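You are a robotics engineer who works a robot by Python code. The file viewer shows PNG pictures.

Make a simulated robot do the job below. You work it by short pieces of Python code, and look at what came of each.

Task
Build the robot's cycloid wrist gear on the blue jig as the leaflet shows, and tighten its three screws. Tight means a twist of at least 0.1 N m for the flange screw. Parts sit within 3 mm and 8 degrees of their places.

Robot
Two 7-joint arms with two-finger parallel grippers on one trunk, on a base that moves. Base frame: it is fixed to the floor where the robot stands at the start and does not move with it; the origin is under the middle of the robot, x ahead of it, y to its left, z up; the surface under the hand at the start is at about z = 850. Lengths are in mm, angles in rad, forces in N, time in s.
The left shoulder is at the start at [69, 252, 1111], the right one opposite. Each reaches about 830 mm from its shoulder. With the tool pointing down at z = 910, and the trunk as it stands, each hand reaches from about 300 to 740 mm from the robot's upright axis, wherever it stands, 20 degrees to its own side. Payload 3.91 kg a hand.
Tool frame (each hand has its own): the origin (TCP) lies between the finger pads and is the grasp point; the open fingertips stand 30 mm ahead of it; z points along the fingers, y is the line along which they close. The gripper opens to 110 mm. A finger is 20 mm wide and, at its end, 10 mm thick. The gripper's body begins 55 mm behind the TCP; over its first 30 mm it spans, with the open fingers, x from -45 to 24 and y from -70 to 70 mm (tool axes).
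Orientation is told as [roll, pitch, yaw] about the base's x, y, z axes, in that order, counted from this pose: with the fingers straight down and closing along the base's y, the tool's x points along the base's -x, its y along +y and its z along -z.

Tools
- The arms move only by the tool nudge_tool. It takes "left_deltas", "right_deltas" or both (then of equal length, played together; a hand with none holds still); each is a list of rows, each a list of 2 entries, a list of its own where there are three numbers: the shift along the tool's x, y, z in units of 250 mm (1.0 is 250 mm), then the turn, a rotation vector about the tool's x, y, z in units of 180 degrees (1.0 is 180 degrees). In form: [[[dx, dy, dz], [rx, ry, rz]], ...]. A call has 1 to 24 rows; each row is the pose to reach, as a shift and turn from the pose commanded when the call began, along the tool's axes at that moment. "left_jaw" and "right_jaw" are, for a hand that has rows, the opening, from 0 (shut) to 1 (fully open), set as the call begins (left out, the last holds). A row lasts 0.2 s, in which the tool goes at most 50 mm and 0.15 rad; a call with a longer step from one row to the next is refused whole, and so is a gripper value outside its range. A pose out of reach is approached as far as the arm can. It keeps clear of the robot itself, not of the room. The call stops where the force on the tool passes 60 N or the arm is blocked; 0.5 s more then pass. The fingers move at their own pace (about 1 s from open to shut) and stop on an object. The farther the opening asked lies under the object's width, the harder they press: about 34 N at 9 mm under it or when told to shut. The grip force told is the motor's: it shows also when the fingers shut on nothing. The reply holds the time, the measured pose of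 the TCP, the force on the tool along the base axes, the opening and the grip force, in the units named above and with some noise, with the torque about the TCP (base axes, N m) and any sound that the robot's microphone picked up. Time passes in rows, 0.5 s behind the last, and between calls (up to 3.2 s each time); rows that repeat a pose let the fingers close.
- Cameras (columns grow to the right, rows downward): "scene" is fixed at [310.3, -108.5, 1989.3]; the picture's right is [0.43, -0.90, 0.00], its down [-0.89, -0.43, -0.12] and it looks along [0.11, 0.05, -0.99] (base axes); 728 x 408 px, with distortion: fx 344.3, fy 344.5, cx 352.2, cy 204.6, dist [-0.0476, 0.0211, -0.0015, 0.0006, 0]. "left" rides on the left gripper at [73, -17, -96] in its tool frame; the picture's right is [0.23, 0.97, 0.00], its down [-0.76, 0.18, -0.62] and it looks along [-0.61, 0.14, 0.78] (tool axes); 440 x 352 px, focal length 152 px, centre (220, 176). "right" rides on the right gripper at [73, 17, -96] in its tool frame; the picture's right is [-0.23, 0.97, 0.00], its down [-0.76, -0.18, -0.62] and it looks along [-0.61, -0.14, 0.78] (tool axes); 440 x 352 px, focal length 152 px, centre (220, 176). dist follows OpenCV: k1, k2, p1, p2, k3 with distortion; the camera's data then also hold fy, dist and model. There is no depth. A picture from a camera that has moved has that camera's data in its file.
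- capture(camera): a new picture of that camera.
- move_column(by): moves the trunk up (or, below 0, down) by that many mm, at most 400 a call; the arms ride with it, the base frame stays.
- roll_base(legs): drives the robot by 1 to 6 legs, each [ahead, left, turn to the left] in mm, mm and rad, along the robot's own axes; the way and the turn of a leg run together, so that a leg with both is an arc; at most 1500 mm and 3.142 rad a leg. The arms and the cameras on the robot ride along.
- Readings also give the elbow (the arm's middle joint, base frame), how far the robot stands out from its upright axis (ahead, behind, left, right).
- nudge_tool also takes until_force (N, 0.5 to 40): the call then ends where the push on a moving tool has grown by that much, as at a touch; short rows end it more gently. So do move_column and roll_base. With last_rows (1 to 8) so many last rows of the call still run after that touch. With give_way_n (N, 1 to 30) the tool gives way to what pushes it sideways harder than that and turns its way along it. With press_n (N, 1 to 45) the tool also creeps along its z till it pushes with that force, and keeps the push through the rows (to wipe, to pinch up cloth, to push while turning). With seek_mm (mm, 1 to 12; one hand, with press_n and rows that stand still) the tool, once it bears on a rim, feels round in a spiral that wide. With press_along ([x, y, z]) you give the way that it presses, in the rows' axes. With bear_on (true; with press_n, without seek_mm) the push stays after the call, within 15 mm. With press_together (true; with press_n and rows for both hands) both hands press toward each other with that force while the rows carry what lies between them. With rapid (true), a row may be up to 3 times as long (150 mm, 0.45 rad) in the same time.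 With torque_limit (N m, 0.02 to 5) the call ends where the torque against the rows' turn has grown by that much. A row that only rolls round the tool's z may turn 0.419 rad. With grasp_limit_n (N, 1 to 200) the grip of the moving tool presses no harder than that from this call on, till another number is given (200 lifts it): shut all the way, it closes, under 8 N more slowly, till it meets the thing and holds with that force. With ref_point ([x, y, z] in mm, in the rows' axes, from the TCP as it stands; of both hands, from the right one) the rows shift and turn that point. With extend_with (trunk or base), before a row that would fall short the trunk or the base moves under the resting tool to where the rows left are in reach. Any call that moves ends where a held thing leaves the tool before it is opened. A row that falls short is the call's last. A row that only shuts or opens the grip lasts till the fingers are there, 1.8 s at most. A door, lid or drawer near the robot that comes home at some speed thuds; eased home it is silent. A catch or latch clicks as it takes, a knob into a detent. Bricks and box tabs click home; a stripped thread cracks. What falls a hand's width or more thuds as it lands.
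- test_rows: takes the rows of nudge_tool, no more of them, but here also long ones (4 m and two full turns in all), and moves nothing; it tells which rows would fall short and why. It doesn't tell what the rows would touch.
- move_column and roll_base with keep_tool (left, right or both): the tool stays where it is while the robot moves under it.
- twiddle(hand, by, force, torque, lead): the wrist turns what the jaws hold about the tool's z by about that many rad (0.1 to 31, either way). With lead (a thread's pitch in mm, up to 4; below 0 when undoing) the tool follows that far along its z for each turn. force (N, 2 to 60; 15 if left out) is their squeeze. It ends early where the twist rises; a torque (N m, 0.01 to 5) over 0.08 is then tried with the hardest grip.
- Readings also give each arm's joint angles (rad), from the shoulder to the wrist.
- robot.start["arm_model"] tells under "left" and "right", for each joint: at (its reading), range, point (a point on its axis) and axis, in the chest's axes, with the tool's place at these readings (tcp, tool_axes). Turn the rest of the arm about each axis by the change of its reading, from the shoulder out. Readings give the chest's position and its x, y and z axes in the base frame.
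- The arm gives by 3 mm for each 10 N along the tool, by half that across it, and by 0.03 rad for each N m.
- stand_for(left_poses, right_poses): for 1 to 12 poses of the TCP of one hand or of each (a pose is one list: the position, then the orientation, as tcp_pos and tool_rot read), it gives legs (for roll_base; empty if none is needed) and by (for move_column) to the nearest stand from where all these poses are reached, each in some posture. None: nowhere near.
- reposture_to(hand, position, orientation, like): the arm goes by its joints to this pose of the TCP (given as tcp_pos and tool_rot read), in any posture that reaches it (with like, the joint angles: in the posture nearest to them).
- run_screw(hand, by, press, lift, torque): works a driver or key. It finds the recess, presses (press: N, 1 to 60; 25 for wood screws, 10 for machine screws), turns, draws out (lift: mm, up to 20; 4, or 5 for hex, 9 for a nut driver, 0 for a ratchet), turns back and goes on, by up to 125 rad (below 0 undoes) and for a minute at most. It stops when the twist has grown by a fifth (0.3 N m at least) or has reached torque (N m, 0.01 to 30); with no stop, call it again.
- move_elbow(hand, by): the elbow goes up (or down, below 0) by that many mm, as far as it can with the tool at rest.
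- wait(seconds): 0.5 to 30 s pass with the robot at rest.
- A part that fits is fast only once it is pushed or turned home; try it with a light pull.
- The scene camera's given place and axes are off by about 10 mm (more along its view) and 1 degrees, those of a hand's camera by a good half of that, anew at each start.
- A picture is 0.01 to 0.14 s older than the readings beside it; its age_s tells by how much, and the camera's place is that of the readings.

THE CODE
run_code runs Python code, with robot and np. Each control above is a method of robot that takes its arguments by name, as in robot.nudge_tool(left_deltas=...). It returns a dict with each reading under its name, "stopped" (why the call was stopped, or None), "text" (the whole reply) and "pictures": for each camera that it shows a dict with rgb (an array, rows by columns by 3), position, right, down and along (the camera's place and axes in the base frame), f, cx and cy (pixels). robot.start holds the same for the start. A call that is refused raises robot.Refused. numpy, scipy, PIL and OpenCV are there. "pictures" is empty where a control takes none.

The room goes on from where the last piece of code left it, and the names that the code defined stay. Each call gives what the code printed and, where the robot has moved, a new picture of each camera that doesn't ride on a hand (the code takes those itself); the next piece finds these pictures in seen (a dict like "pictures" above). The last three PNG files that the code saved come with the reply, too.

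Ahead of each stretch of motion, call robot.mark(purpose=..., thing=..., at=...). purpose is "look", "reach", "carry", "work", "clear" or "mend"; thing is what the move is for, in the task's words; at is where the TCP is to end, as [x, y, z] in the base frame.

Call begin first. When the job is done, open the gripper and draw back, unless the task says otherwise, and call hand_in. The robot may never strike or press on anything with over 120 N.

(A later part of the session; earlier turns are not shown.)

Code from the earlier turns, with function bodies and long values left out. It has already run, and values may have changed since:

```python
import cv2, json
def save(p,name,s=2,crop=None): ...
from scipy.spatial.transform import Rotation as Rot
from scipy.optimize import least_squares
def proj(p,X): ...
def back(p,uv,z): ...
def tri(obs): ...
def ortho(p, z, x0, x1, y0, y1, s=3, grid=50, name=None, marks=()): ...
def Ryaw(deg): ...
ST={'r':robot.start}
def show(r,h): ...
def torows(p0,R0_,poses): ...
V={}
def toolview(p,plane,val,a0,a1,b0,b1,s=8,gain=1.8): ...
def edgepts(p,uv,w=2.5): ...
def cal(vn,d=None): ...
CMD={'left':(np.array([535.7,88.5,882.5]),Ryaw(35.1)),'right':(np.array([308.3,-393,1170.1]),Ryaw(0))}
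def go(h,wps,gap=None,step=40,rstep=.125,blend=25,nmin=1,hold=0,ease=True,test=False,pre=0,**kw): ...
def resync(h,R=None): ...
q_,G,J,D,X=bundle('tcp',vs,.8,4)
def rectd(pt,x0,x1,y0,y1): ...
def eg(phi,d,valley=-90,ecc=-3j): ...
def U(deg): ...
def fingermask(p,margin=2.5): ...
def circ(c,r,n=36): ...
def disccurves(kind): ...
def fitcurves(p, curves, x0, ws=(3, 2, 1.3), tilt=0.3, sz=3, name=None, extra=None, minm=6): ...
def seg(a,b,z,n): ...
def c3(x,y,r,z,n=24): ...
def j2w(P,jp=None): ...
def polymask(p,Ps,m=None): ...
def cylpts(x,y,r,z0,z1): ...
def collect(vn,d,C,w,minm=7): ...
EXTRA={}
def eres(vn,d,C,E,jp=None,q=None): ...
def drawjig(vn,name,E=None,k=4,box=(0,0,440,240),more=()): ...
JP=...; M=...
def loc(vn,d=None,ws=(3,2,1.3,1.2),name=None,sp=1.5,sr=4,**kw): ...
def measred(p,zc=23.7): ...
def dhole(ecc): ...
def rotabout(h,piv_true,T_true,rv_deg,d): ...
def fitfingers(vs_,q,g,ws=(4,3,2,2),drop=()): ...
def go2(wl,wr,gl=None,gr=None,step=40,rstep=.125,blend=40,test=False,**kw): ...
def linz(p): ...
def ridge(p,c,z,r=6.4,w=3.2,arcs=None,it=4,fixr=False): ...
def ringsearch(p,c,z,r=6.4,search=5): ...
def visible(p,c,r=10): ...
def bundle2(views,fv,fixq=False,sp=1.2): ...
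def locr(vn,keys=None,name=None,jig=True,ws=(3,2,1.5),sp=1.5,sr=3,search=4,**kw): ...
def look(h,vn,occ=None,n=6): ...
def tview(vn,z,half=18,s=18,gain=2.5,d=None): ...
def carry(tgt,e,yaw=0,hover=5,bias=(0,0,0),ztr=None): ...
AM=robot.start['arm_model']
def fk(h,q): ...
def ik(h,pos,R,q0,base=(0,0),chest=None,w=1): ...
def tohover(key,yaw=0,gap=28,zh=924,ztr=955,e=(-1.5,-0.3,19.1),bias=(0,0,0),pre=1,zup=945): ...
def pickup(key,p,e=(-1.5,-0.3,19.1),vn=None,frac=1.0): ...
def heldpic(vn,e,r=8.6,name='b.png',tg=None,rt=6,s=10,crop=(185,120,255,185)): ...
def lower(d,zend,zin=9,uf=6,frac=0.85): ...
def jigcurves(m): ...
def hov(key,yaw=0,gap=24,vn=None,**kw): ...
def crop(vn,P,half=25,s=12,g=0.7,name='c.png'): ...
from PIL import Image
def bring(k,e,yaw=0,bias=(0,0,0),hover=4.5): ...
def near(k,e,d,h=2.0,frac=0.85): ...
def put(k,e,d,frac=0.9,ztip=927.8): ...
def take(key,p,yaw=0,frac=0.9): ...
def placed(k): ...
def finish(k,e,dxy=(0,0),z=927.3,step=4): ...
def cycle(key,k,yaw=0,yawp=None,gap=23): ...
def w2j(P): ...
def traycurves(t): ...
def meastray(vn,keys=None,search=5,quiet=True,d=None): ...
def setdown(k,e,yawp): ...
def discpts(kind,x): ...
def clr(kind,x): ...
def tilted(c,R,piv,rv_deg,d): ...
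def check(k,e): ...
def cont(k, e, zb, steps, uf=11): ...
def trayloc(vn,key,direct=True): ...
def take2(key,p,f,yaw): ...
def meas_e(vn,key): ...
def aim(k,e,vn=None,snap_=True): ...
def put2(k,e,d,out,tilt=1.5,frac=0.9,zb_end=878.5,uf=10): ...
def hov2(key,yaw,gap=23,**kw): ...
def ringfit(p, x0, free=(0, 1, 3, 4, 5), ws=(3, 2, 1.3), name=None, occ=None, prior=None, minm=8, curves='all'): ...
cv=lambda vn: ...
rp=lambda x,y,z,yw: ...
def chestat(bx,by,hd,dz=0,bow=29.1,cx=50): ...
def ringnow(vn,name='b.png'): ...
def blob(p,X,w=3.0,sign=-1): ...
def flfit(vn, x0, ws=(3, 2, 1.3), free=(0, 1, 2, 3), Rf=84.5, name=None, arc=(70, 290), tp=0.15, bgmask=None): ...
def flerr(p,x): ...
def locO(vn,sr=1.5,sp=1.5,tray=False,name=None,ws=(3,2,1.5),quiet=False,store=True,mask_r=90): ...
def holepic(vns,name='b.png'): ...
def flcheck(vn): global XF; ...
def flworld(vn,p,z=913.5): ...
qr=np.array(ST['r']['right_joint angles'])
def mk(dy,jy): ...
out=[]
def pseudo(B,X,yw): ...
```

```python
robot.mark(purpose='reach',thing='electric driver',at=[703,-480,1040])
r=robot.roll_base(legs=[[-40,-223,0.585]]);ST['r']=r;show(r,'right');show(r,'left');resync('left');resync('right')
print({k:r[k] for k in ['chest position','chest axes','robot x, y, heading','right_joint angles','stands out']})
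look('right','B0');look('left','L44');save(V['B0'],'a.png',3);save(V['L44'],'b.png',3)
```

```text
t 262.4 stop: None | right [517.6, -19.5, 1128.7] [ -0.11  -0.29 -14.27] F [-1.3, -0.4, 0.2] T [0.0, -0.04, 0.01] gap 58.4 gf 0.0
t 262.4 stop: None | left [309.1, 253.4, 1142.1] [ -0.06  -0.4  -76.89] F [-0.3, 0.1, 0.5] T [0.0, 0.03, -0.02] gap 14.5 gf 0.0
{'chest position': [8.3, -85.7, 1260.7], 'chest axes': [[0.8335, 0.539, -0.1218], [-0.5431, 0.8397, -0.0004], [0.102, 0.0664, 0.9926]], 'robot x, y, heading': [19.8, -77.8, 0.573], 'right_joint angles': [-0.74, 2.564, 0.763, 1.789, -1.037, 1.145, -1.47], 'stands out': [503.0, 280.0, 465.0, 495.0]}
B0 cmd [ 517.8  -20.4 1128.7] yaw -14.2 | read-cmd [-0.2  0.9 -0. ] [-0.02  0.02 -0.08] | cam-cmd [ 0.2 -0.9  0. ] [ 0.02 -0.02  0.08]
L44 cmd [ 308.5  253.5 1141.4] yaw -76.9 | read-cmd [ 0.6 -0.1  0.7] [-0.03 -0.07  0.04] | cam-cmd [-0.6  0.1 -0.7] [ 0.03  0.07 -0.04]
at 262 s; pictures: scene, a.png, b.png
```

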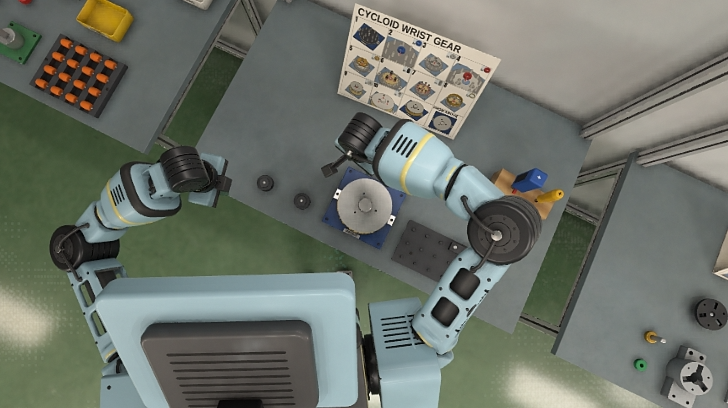

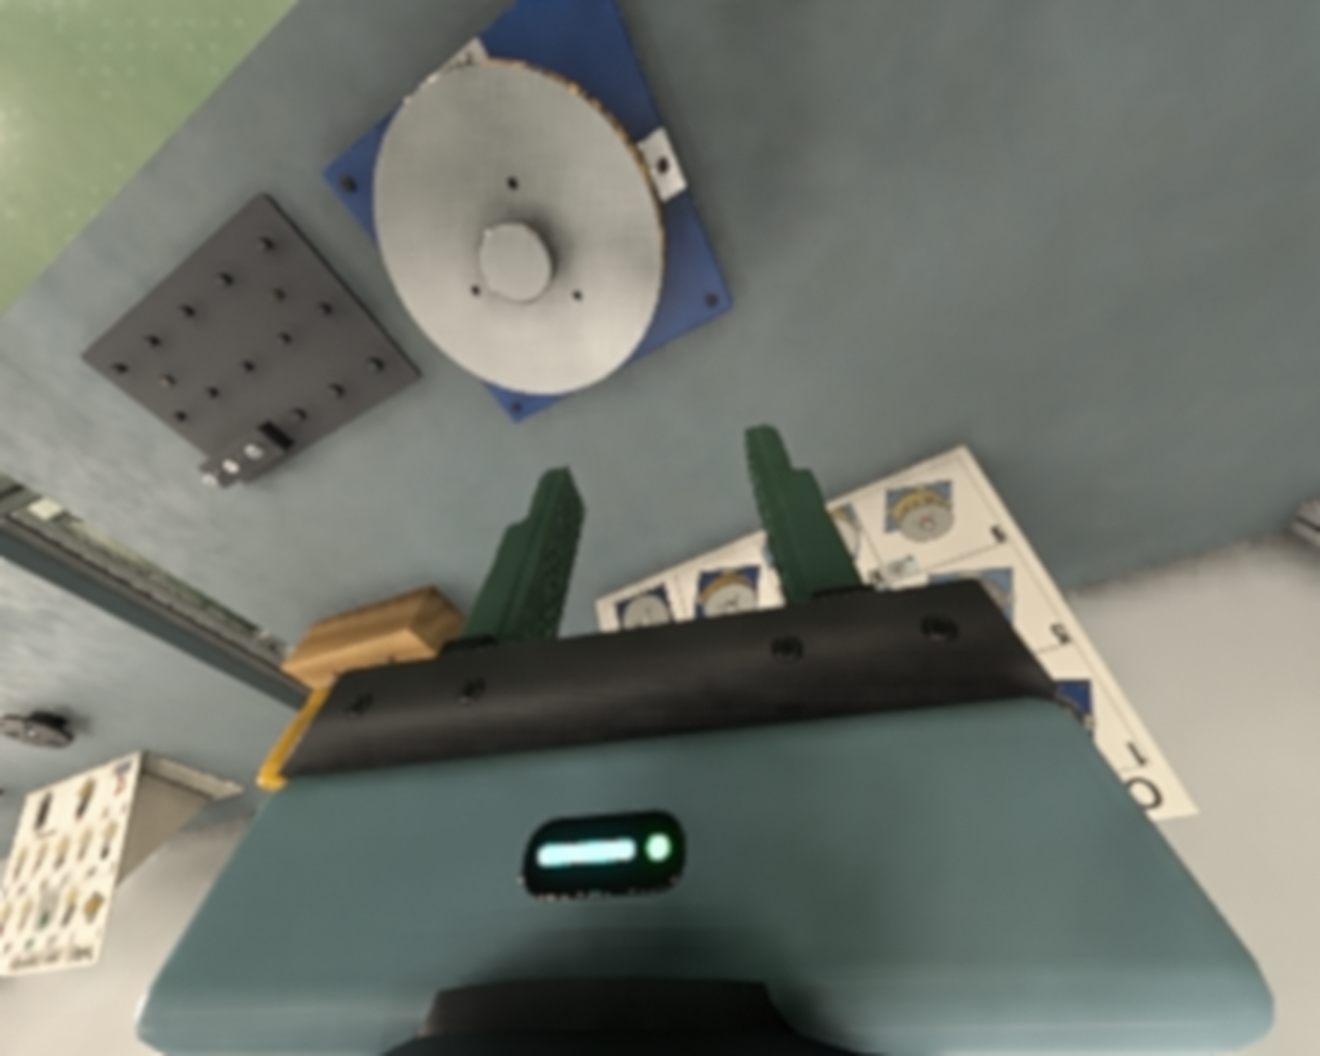

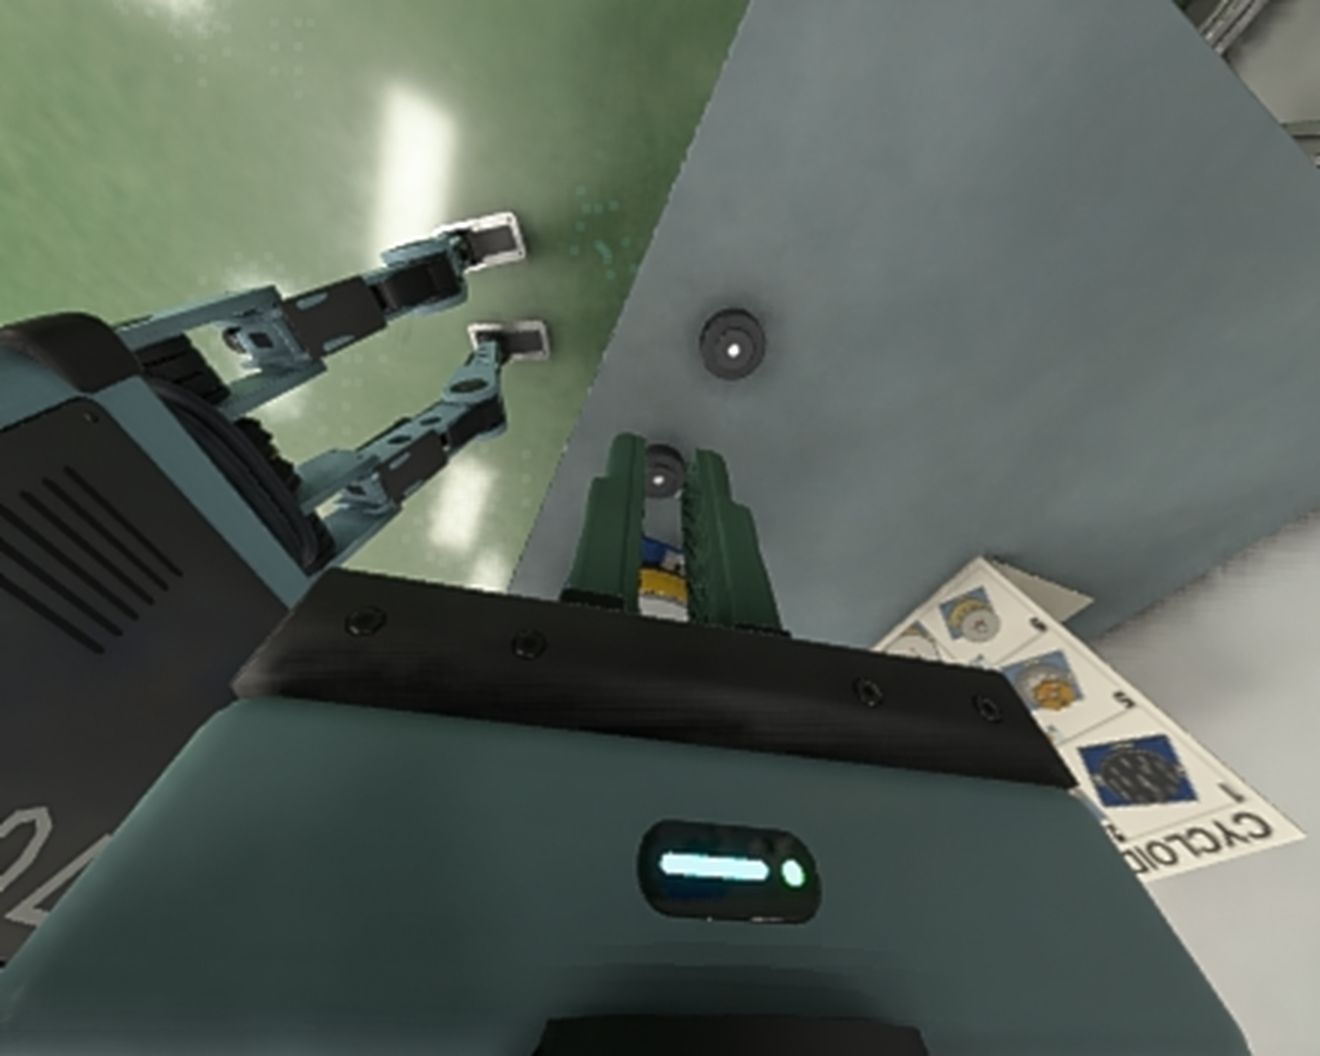

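```python
V['B0']['skip']=()
p,E=locO('B0',tray=True,ws=(5,3,2,1.5),sp=4,sr=2,name='a.png');flworld('B0',p)
dB=D['B0'].copy()
c=CMD['right'][0];t=np.array([700,-480,1160.])-dB[:3]*[1,1,0]
wp=[((560,-170,1150),-12),((670,-420,1165),-6.5),(t,-6.5)]
print(go('right',wp,test=True))
r=go('right',wp,gap=64,blend=40,step=45)
look('right','B1');save(V['B1'],'b.png',3)
```

```text
B0 locO [-0.5  2.1 -0.3 -0.8  0.6  0.8] n 269 med 0.21 tcp [ 517.33  -18.3  1128.43] yaw -14.14 tilt [ 0.23 -0.21]
rim [  0.01   0.   913.5 ] 84.62 holes off [array([-0.09,  0.25]), array([-0.33,  0.25]), array([-0.15,  0.09])]
every row is in reach
t 265.4 stop: None | right [702.0, -479.4, 1159.4] [ 0.11  0.17 -6.7 ] F [0.2, -0.2, 0.6] T [0.01, -0.02, 0.0] gap 64.3 gf 0.1
   > right joints allow a turn about the tool's z of: [5.934, -0.175]
B1 cmd [ 700.5 -482.1 1160. ] yaw -6.5 | read-cmd [ 1.5  2.7 -0.6] [ 0.13  0.16 -0.2 ] | cam-cmd [ 2.2 -0.1  0.4] [ 0.15  0.18 -0.15]
at 265 s; pictures: scene, a.png, b.png
```

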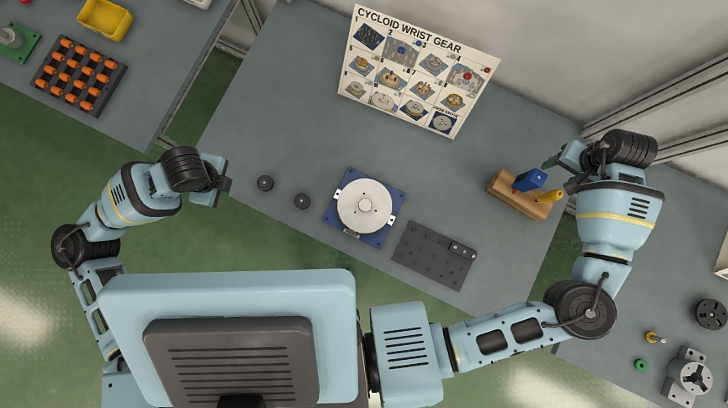

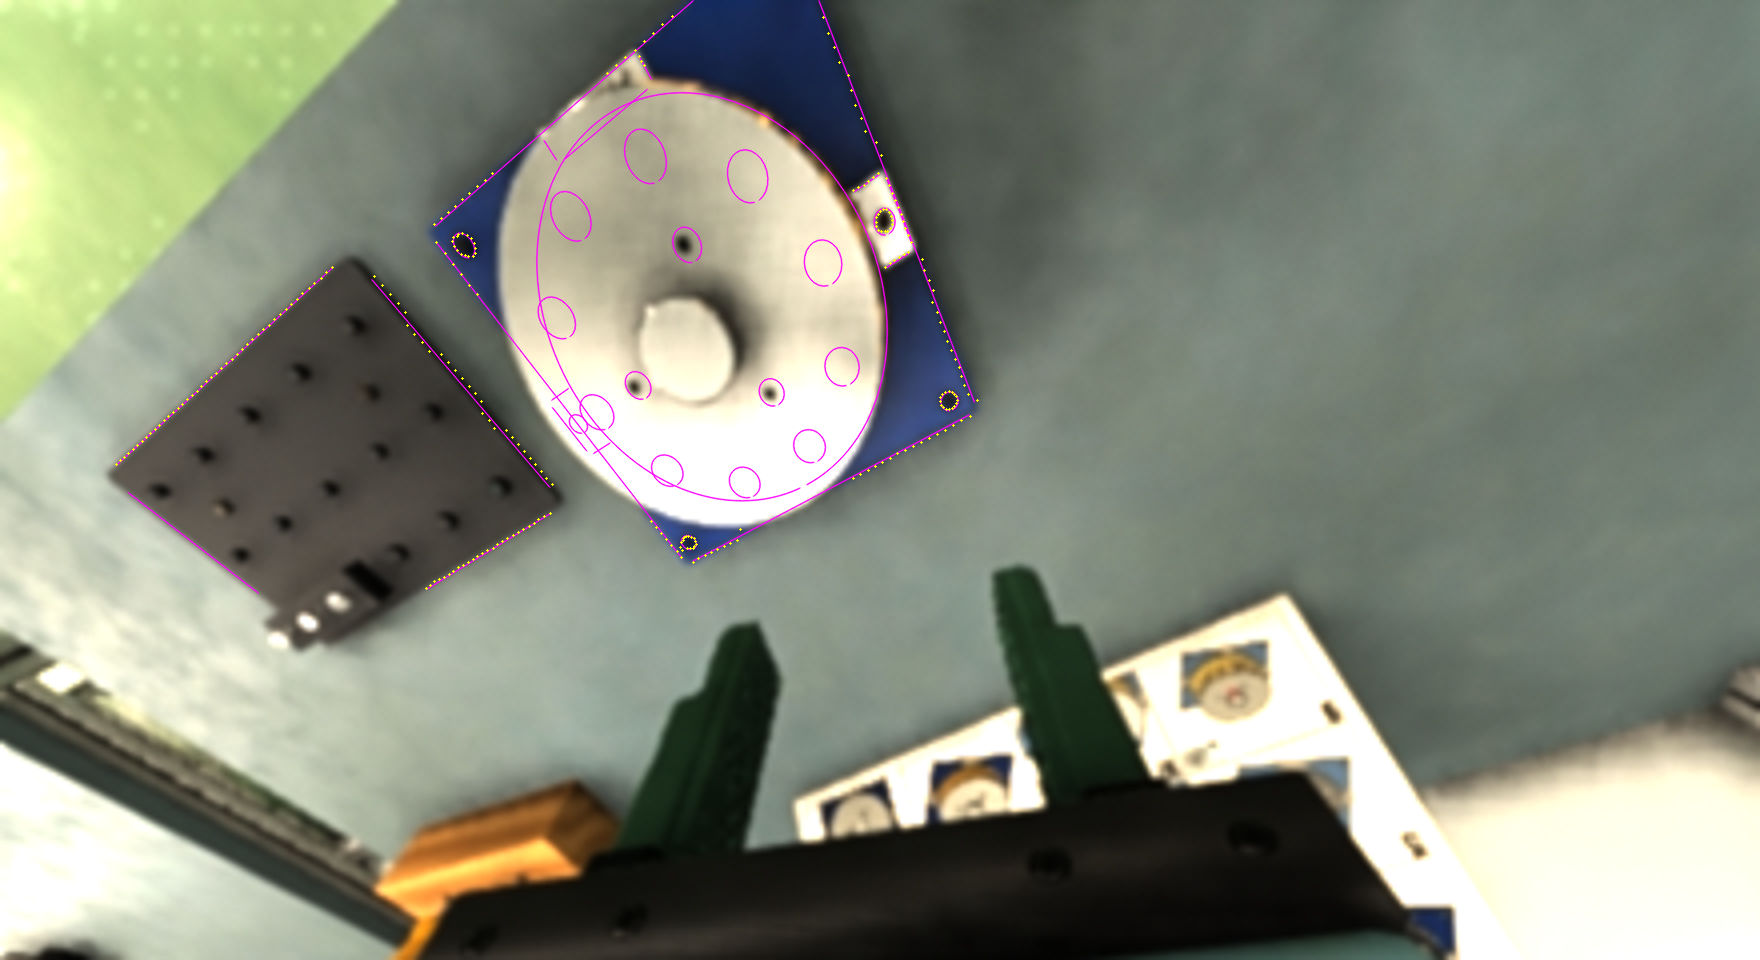

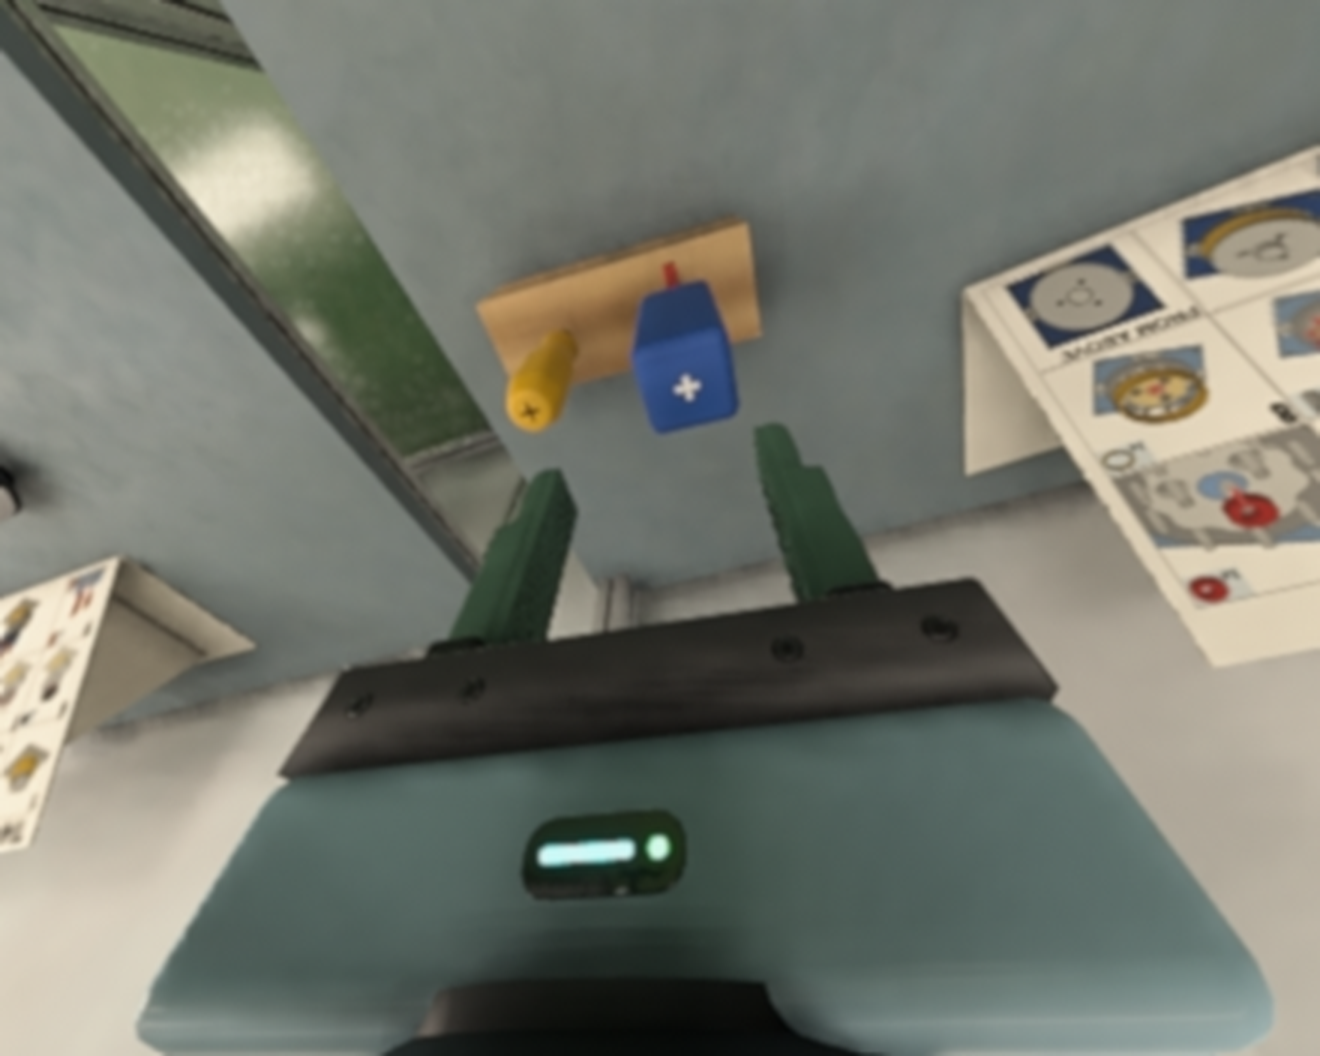

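```python
D['B1']=np.array([-.3,1.2,-.3,0,0,0]);pB=cal('B1',D['B1'])
sc=dict(seen['scene']);fr=[robot.capture(camera='scene')['pictures']['scene']['rgb'].astype(np.float32) for i in range(6)];sc['f32']=np.mean(fr,0);sc['rgb']=sc['f32'].round().astype(np.uint8)
def sccam(d):
    o=dict(sc);Rr=Rot.from_rotvec(d[3:]/1000).as_matrix();o['position']=sc['position']+d[:3]
    for k in('right','down','along'):o[k]=Rr@sc[k]
    return o
Cs={k:j2w(c) for k,c in {**{k:c for k,c in jigcurves(M).items() if k[:2]=='pl'},**EXTRA}.items()};Cs['fl']=c3(JP[0],JP[1],84.5,913.5,80)
d=np.zeros(6)
for w in (5,3,2,1.3):
    p=sccam(d);Ps,Es_,Ns=[],[],[]
    for k,c in Cs.items():
        uv=proj(p,c);e_,ok,m=edgepts(p,uv,w);t=np.gradient(uv,axis=0);t/=np.linalg.norm(t,axis=1,keepdims=True)
        Ps.append(c[ok]);Es_.append(e_[ok]);Ns.append(np.stack([-t[:,1],t[:,0]],1)[ok])
    Ps,Es_,Ns=map(np.vstack,(Ps,Es_,Ns))
    def f(d):
        r_=((proj(sccam(d),Ps)-Es_)*Ns).sum(1)/.4;return np.r_[np.sign(r_)*np.sqrt(np.log1p(r_**2)),d/[7,7,12,12,12,12]]
    s=least_squares(f,d);d=s.x
print(d.round(1),np.median(abs(s.fun)));SC=sccam(d)
cB=blob(pB,back(pB,np.array([228.7,129.]),1075),w=7,sign=1);cS=blob(SC,back(SC,np.array([539,177.3]),1075),w=3.5,sign=1);print(cB,cS,tri([(pB,cB),(SC,cS)]))
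print('yellow',tri([(pB,blob(pB,back(pB,np.array([176.6,137.2]),1040),w=4.5)),(SC,blob(SC,back(SC,np.array([560,193.7]),1040),w=2.5))]))
save(V['B1'],'a.png',10,crop=(150,60,270,155));save(sc,'b.png',10,crop=(475,155,575,230))
ims=[cv2.resize(V[v]['rgb'][170:310,20:190],None,fx=5,fy=5,interpolation=cv2.INTER_CUBIC) for v in('F0','F1')];Image.fromarray(np.hstack(ims)).save('c.png')
```

```text
[ 11.   21.3 -25.8 -10.6   4.3   2.1] 0.5071825167698158
[229.13260853 129.14531785] [539.22768126 177.412807  ] (array([ 698.33045028, -466.39433674, 1073.44976408]), [array([0.06, 0.16]), array([-0.04,  0.07])])
yellow (array([ 694.21656494, -547.89646585, 1045.22280954]), [array([-0.12, -0.01]), array([-0.05, -0.05])])
at 265 s; pictures: a.png, b.png, c.png
```

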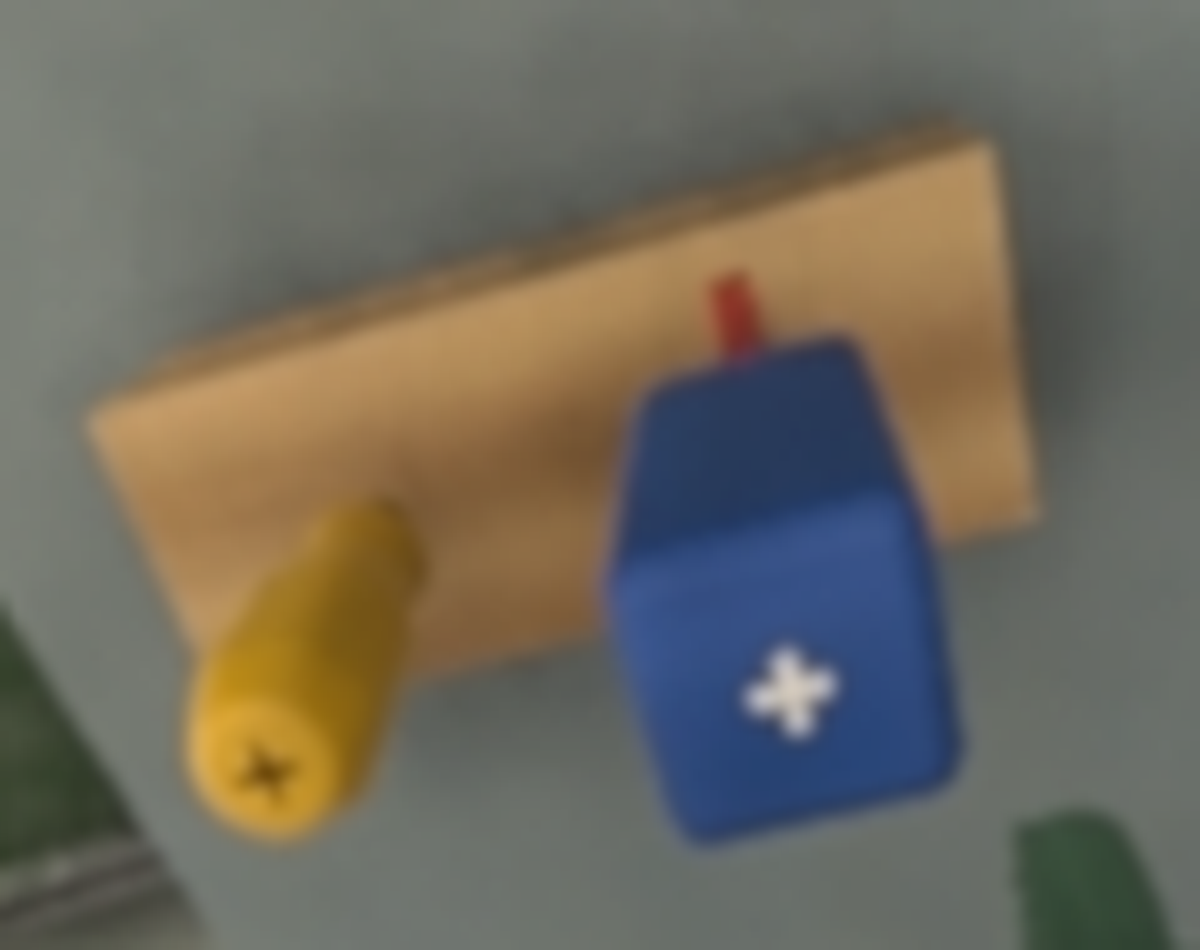

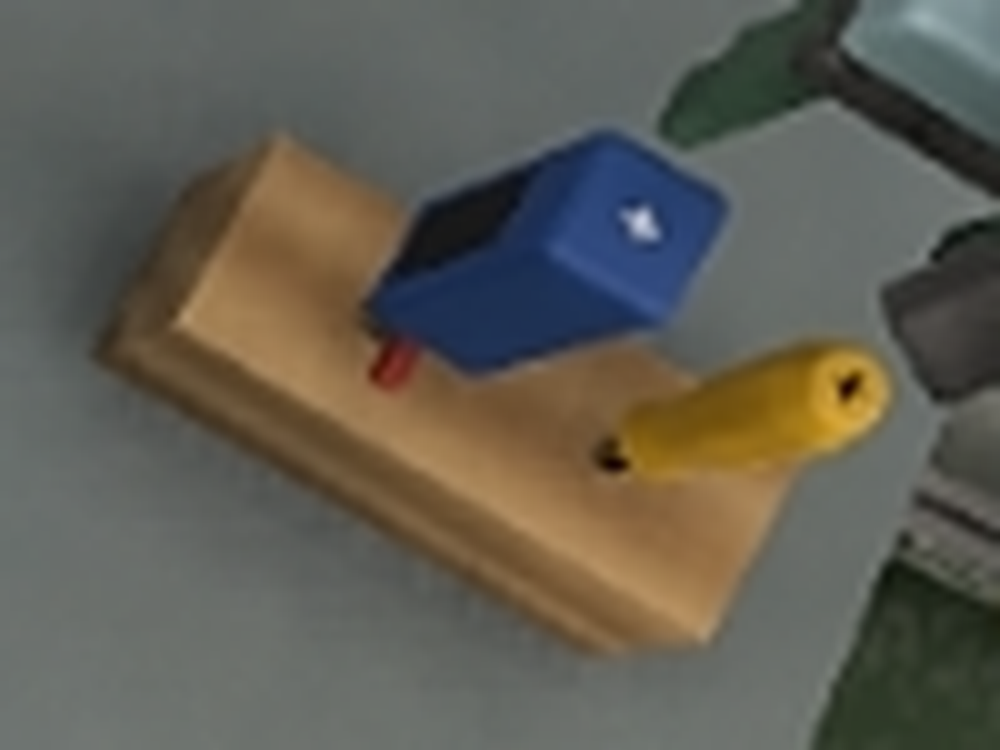

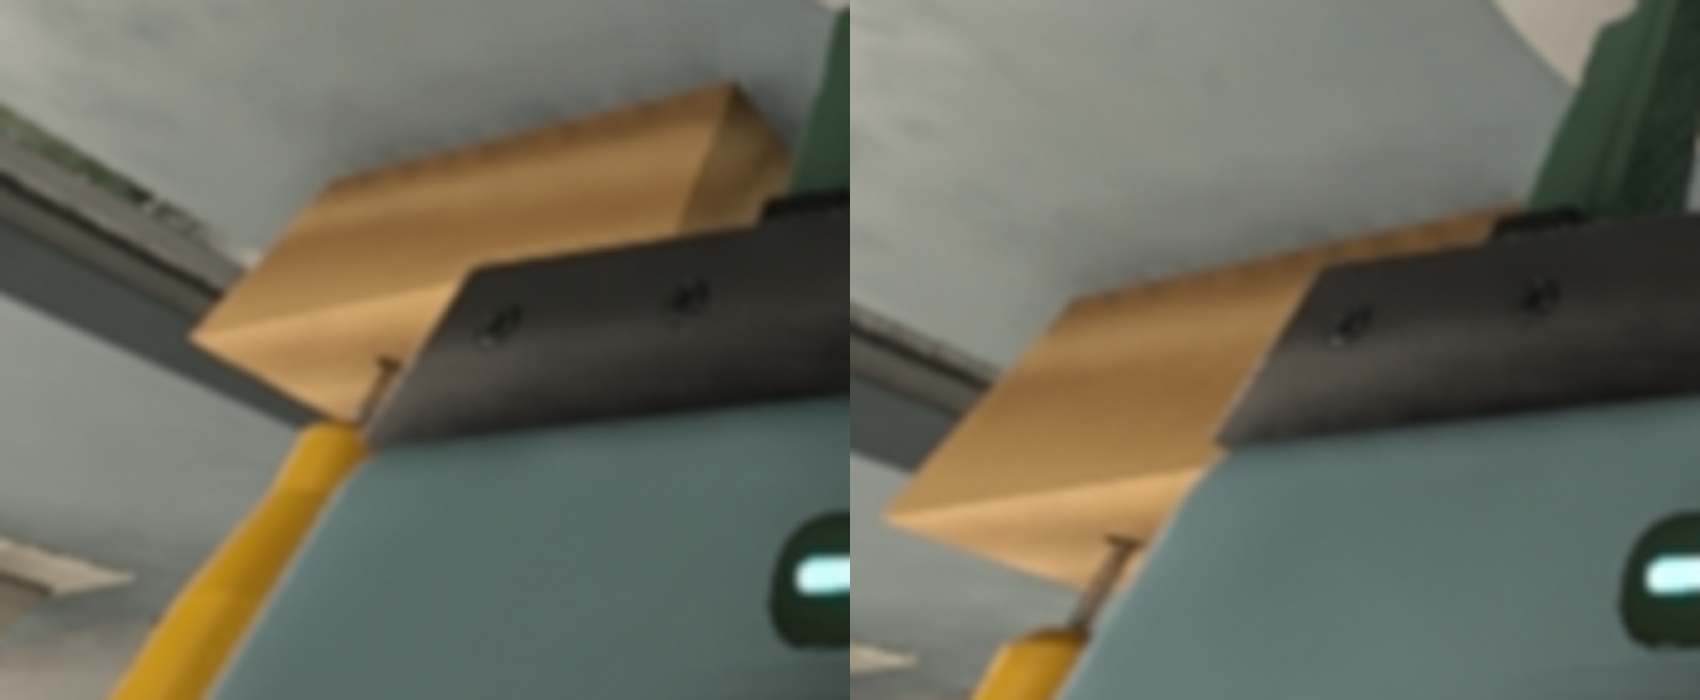

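```python
DT=np.array([698.3,-466.4,1073.5])
cor=[tri([(pB,a),(SC,b)]) for a,b in [((249.5,74.2),(492.8,187.5)),((254,111.8),(503,168.2)),((159,102),(545.5,219))]]
for c_ in cor:print(c_[0].round(1),c_[1])
v=cor[0][0]-cor[2][0];print('block yaw',np.degrees(np.arctan2(v[1],v[0]))-90)
ortho(pB,1072,665,735,-500,-432,14,10,'a.png')
ims=[]
for vn in ['R10','R15','Hr2','F0','Gr2','Hr3']:
    ims.append(ortho(cal(vn,D[vn]),885,438,472,-465,-375,10,10,None))
Image.fromarray(np.vstack([np.hstack(ims[i:i+2]) for i in(0,2,4)])).save('b.png')
```

```text
[ 669.6 -411.3  920.3] [array([-0.05, -0.06]), array([-0.  , -0.05])]
[ 740.4 -417.3  917.9] [array([0.07, 0.16]), array([-0.05,  0.11])]
[ 653.4 -601.9  914.2] [array([-0.07,  0.01]), array([-0.05, -0.03])]
block yaw -4.873141478718594
at 265 s; pictures: a.png, b.png
```

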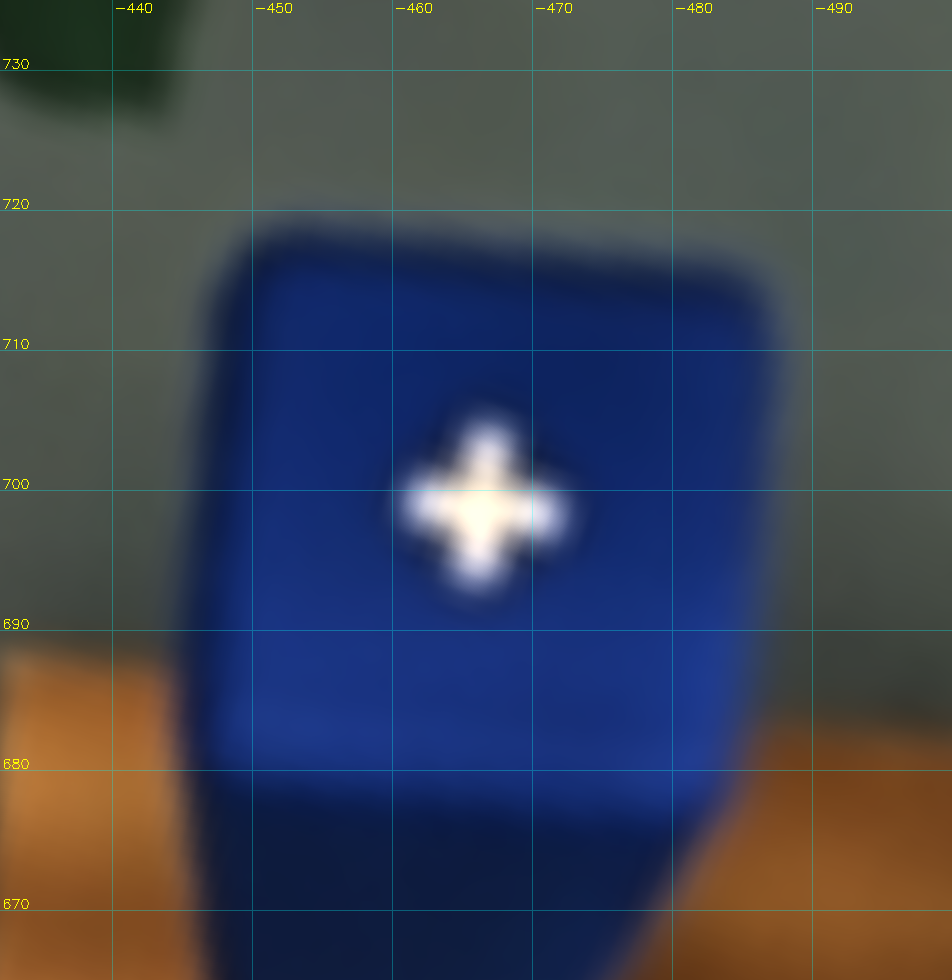

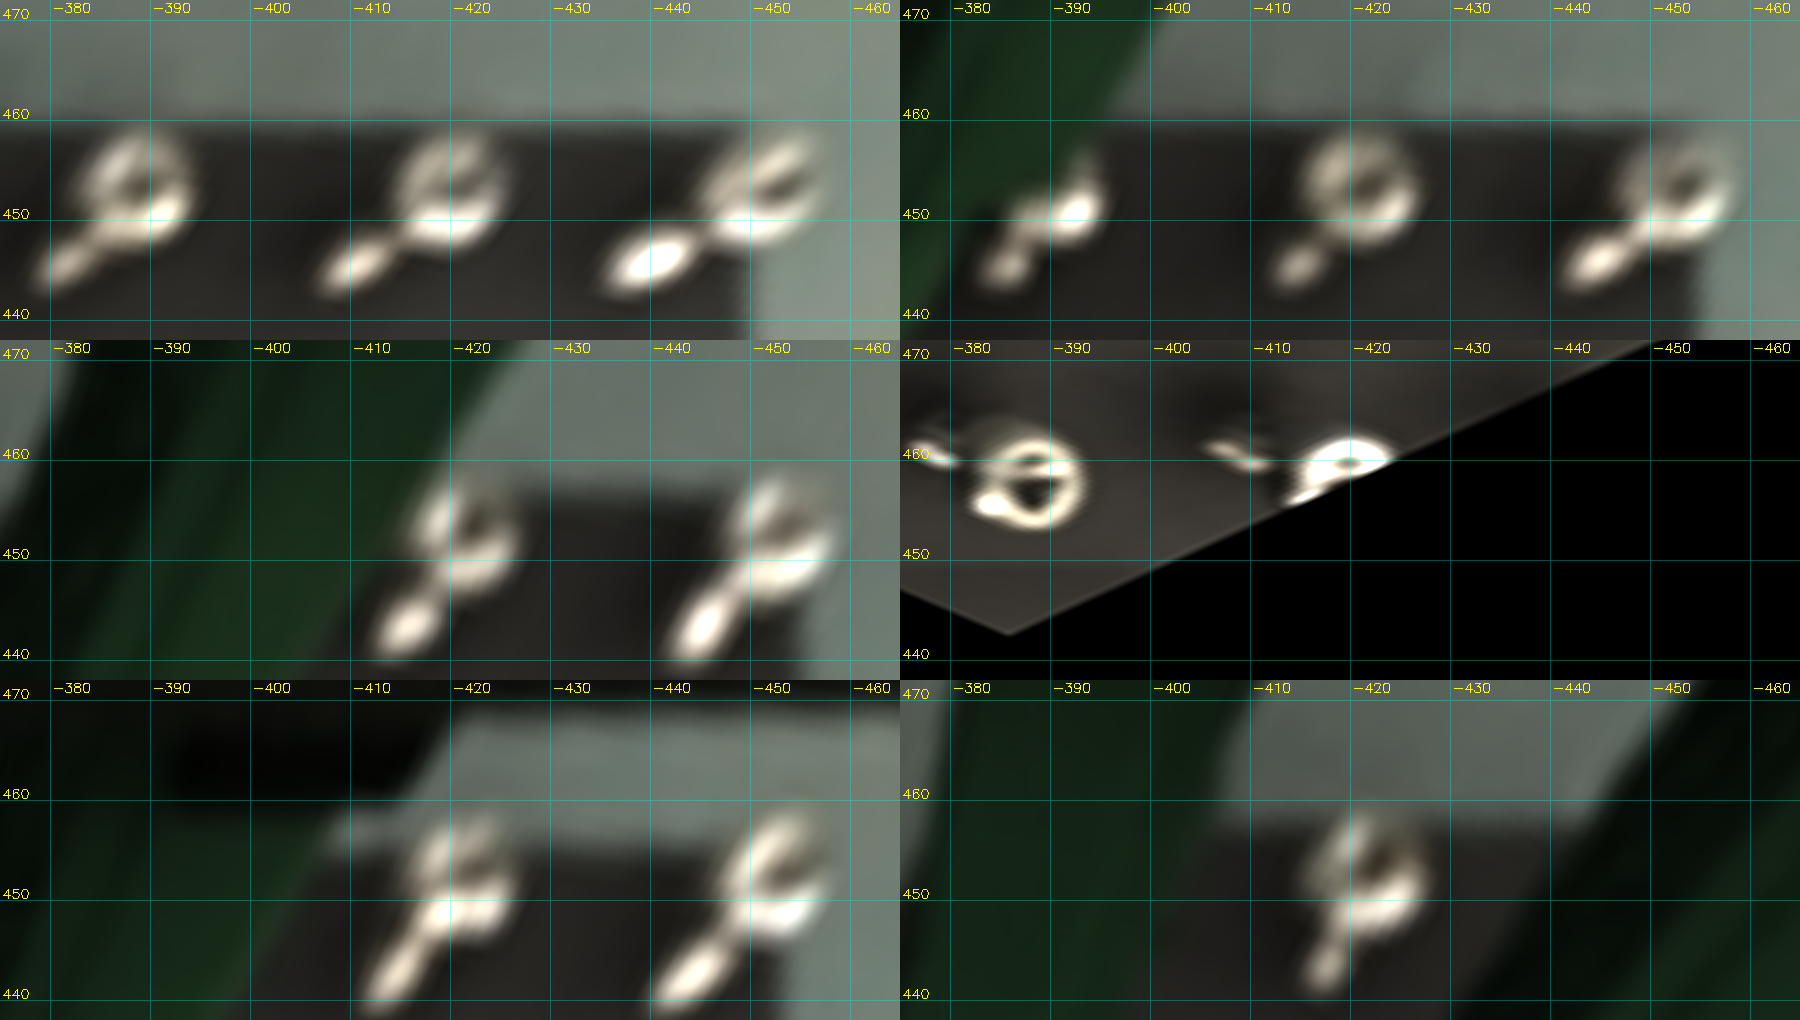

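```python
YD=-95.0;RD_=Ryaw(YD)
CMD['right']=(pB['tcp'].copy(),pB['R'].copy())
t=DT-RD_@np.array([-0.3,-0.3,0]);t[2]=1120
print(go('right',[(t,YD),((t[0],t[1],1033),YD),((t[0],t[1],1110),YD)],step=100,rstep=.5,test=True))
robot.mark(purpose='reach',thing='electric driver',at=[698,-466,1033.5])
r=go('right',[(t,YD)],gap=60,rstep=.14)
look('right','B2');D['B2']=D['B1'].copy();p2=cal('B2',D['B2'])
c2=blob(p2,DT,w=9,sign=1);print(tri([(pB,cB),(SC,cS),(p2,c2)]),tri([(pB,cB),(p2,c2)]),back(p2,c2,1073.5),p2['tcp'])
save(V['B2'],'a.png',3);ortho(p2,1072,665,735,-500,-432,10,10,'b.png')
```

```text
every row is in reach
t 268.3 stop: None | right [696.3, -468.2, 1121.7] [  0.17   0.17 -94.94] F [0.0, 0.2, 0.1] T [-0.01, -0.05, -0.02] gap 60.3 gf 0.0
   > right joints allow a turn about the tool's z of: [4.189, -1.745]
B2 cmd [ 698.6 -466.1 1120. ] yaw -95.0 | read-cmd [-2.3 -2.1  1.7] [ 0.16 -0.19  0.06] | cam-cmd [-0.9 -4.7  0.5] [ 0.09 -0.23  0.29]
(array([ 697.79855119, -465.99037004, 1074.43281989]), [array([ 0.27, -0.03]), array([-0.05,  0.11]), array([0.27, 0.21])]) (array([ 697.67765334, -466.12509485, 1074.03086164]), [array([ 0.13, -0.21]), array([0.21, 0.17])]) [ 697.43140738 -466.1254161  1073.5       ] [ 696.7247992  -468.302962   1120.79803597]
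at 268 s; pictures: scene, a.png, b.png
```

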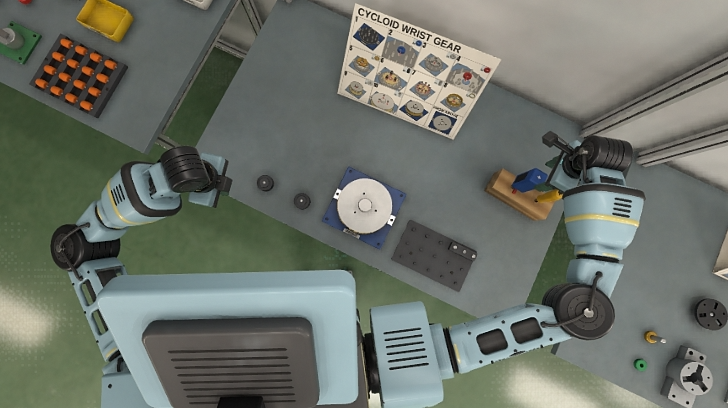

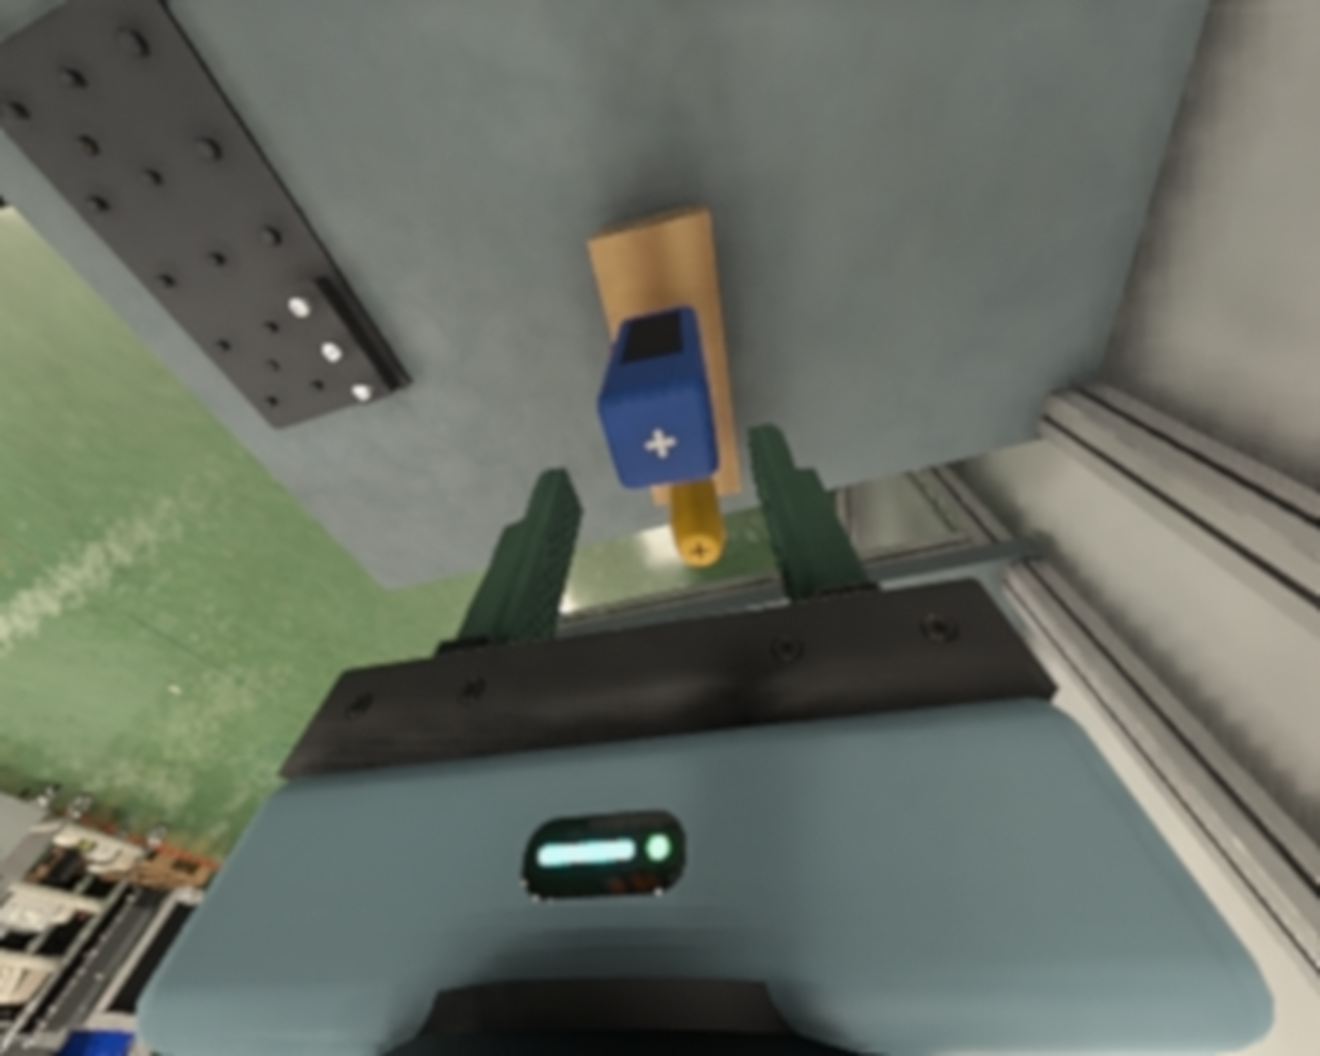

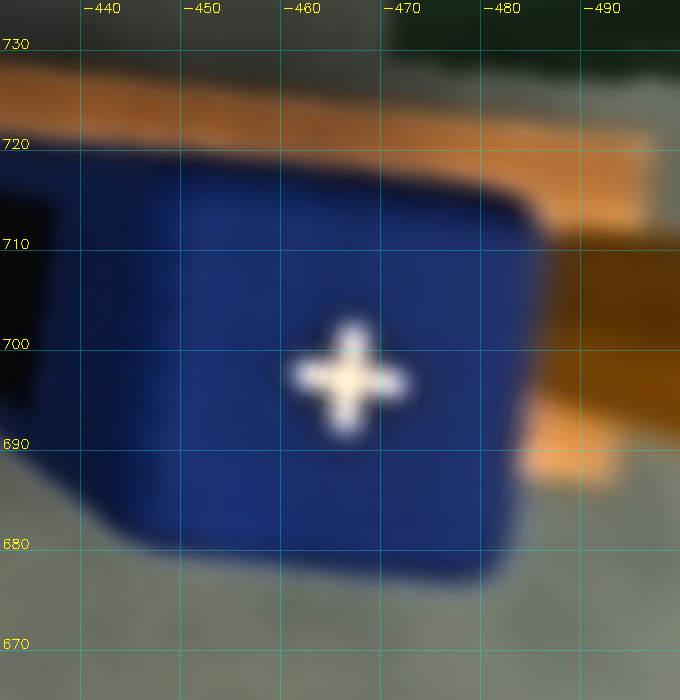

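```python
DT=np.array([697.5,-466.0,1074.0])
t=DT-RD_@np.array([-0.3,-0.3,-40]);d=t-p2['tcp'];c=CMD['right'][0];print(d)
r=go('right',[(c+[d[0]*.85,d[1]*.85,-18],None),(c+[d[0]*.85,d[1]*.85,d[2]],None)],step=30,blend=8)
look('right','B3');D['B3']=D['B1'].copy();p3=cal('B3',D['B3'])
save(V['B3'],'a.png',3)
Image.fromarray(np.hstack([toolview(dict(p3,f32=p3.get('raw',p3['f32'])),'x',19.7,-40,40,-50,130,5),ortho(p3,918,650,760,-480,-390,900/110,10,None)[:900]])).save('b.png')
```

```text
[  1.10020594   2.57567369 -86.79803597]
t 269.7 stop: None | right [697.6, -465.9, 1031.7] [  0.17   0.11 -94.71] F [-0.9, 0.0, -0.3] T [0.02, -0.01, 0.04] gap 60.3 gf 0.2
   > right joints allow a turn about the tool's z of: [5.061, -1.745]
B3 cmd [ 699.6 -463.9 1033.2] yaw -95.0 | read-cmd [-2.  -2.  -1.5] [ 0.1  -0.18  0.29] | cam-cmd [-1.5 -5.2 -2.1] [ 0.03 -0.22  0.38]
at 270 s; pictures: scene, a.png, b.png
```

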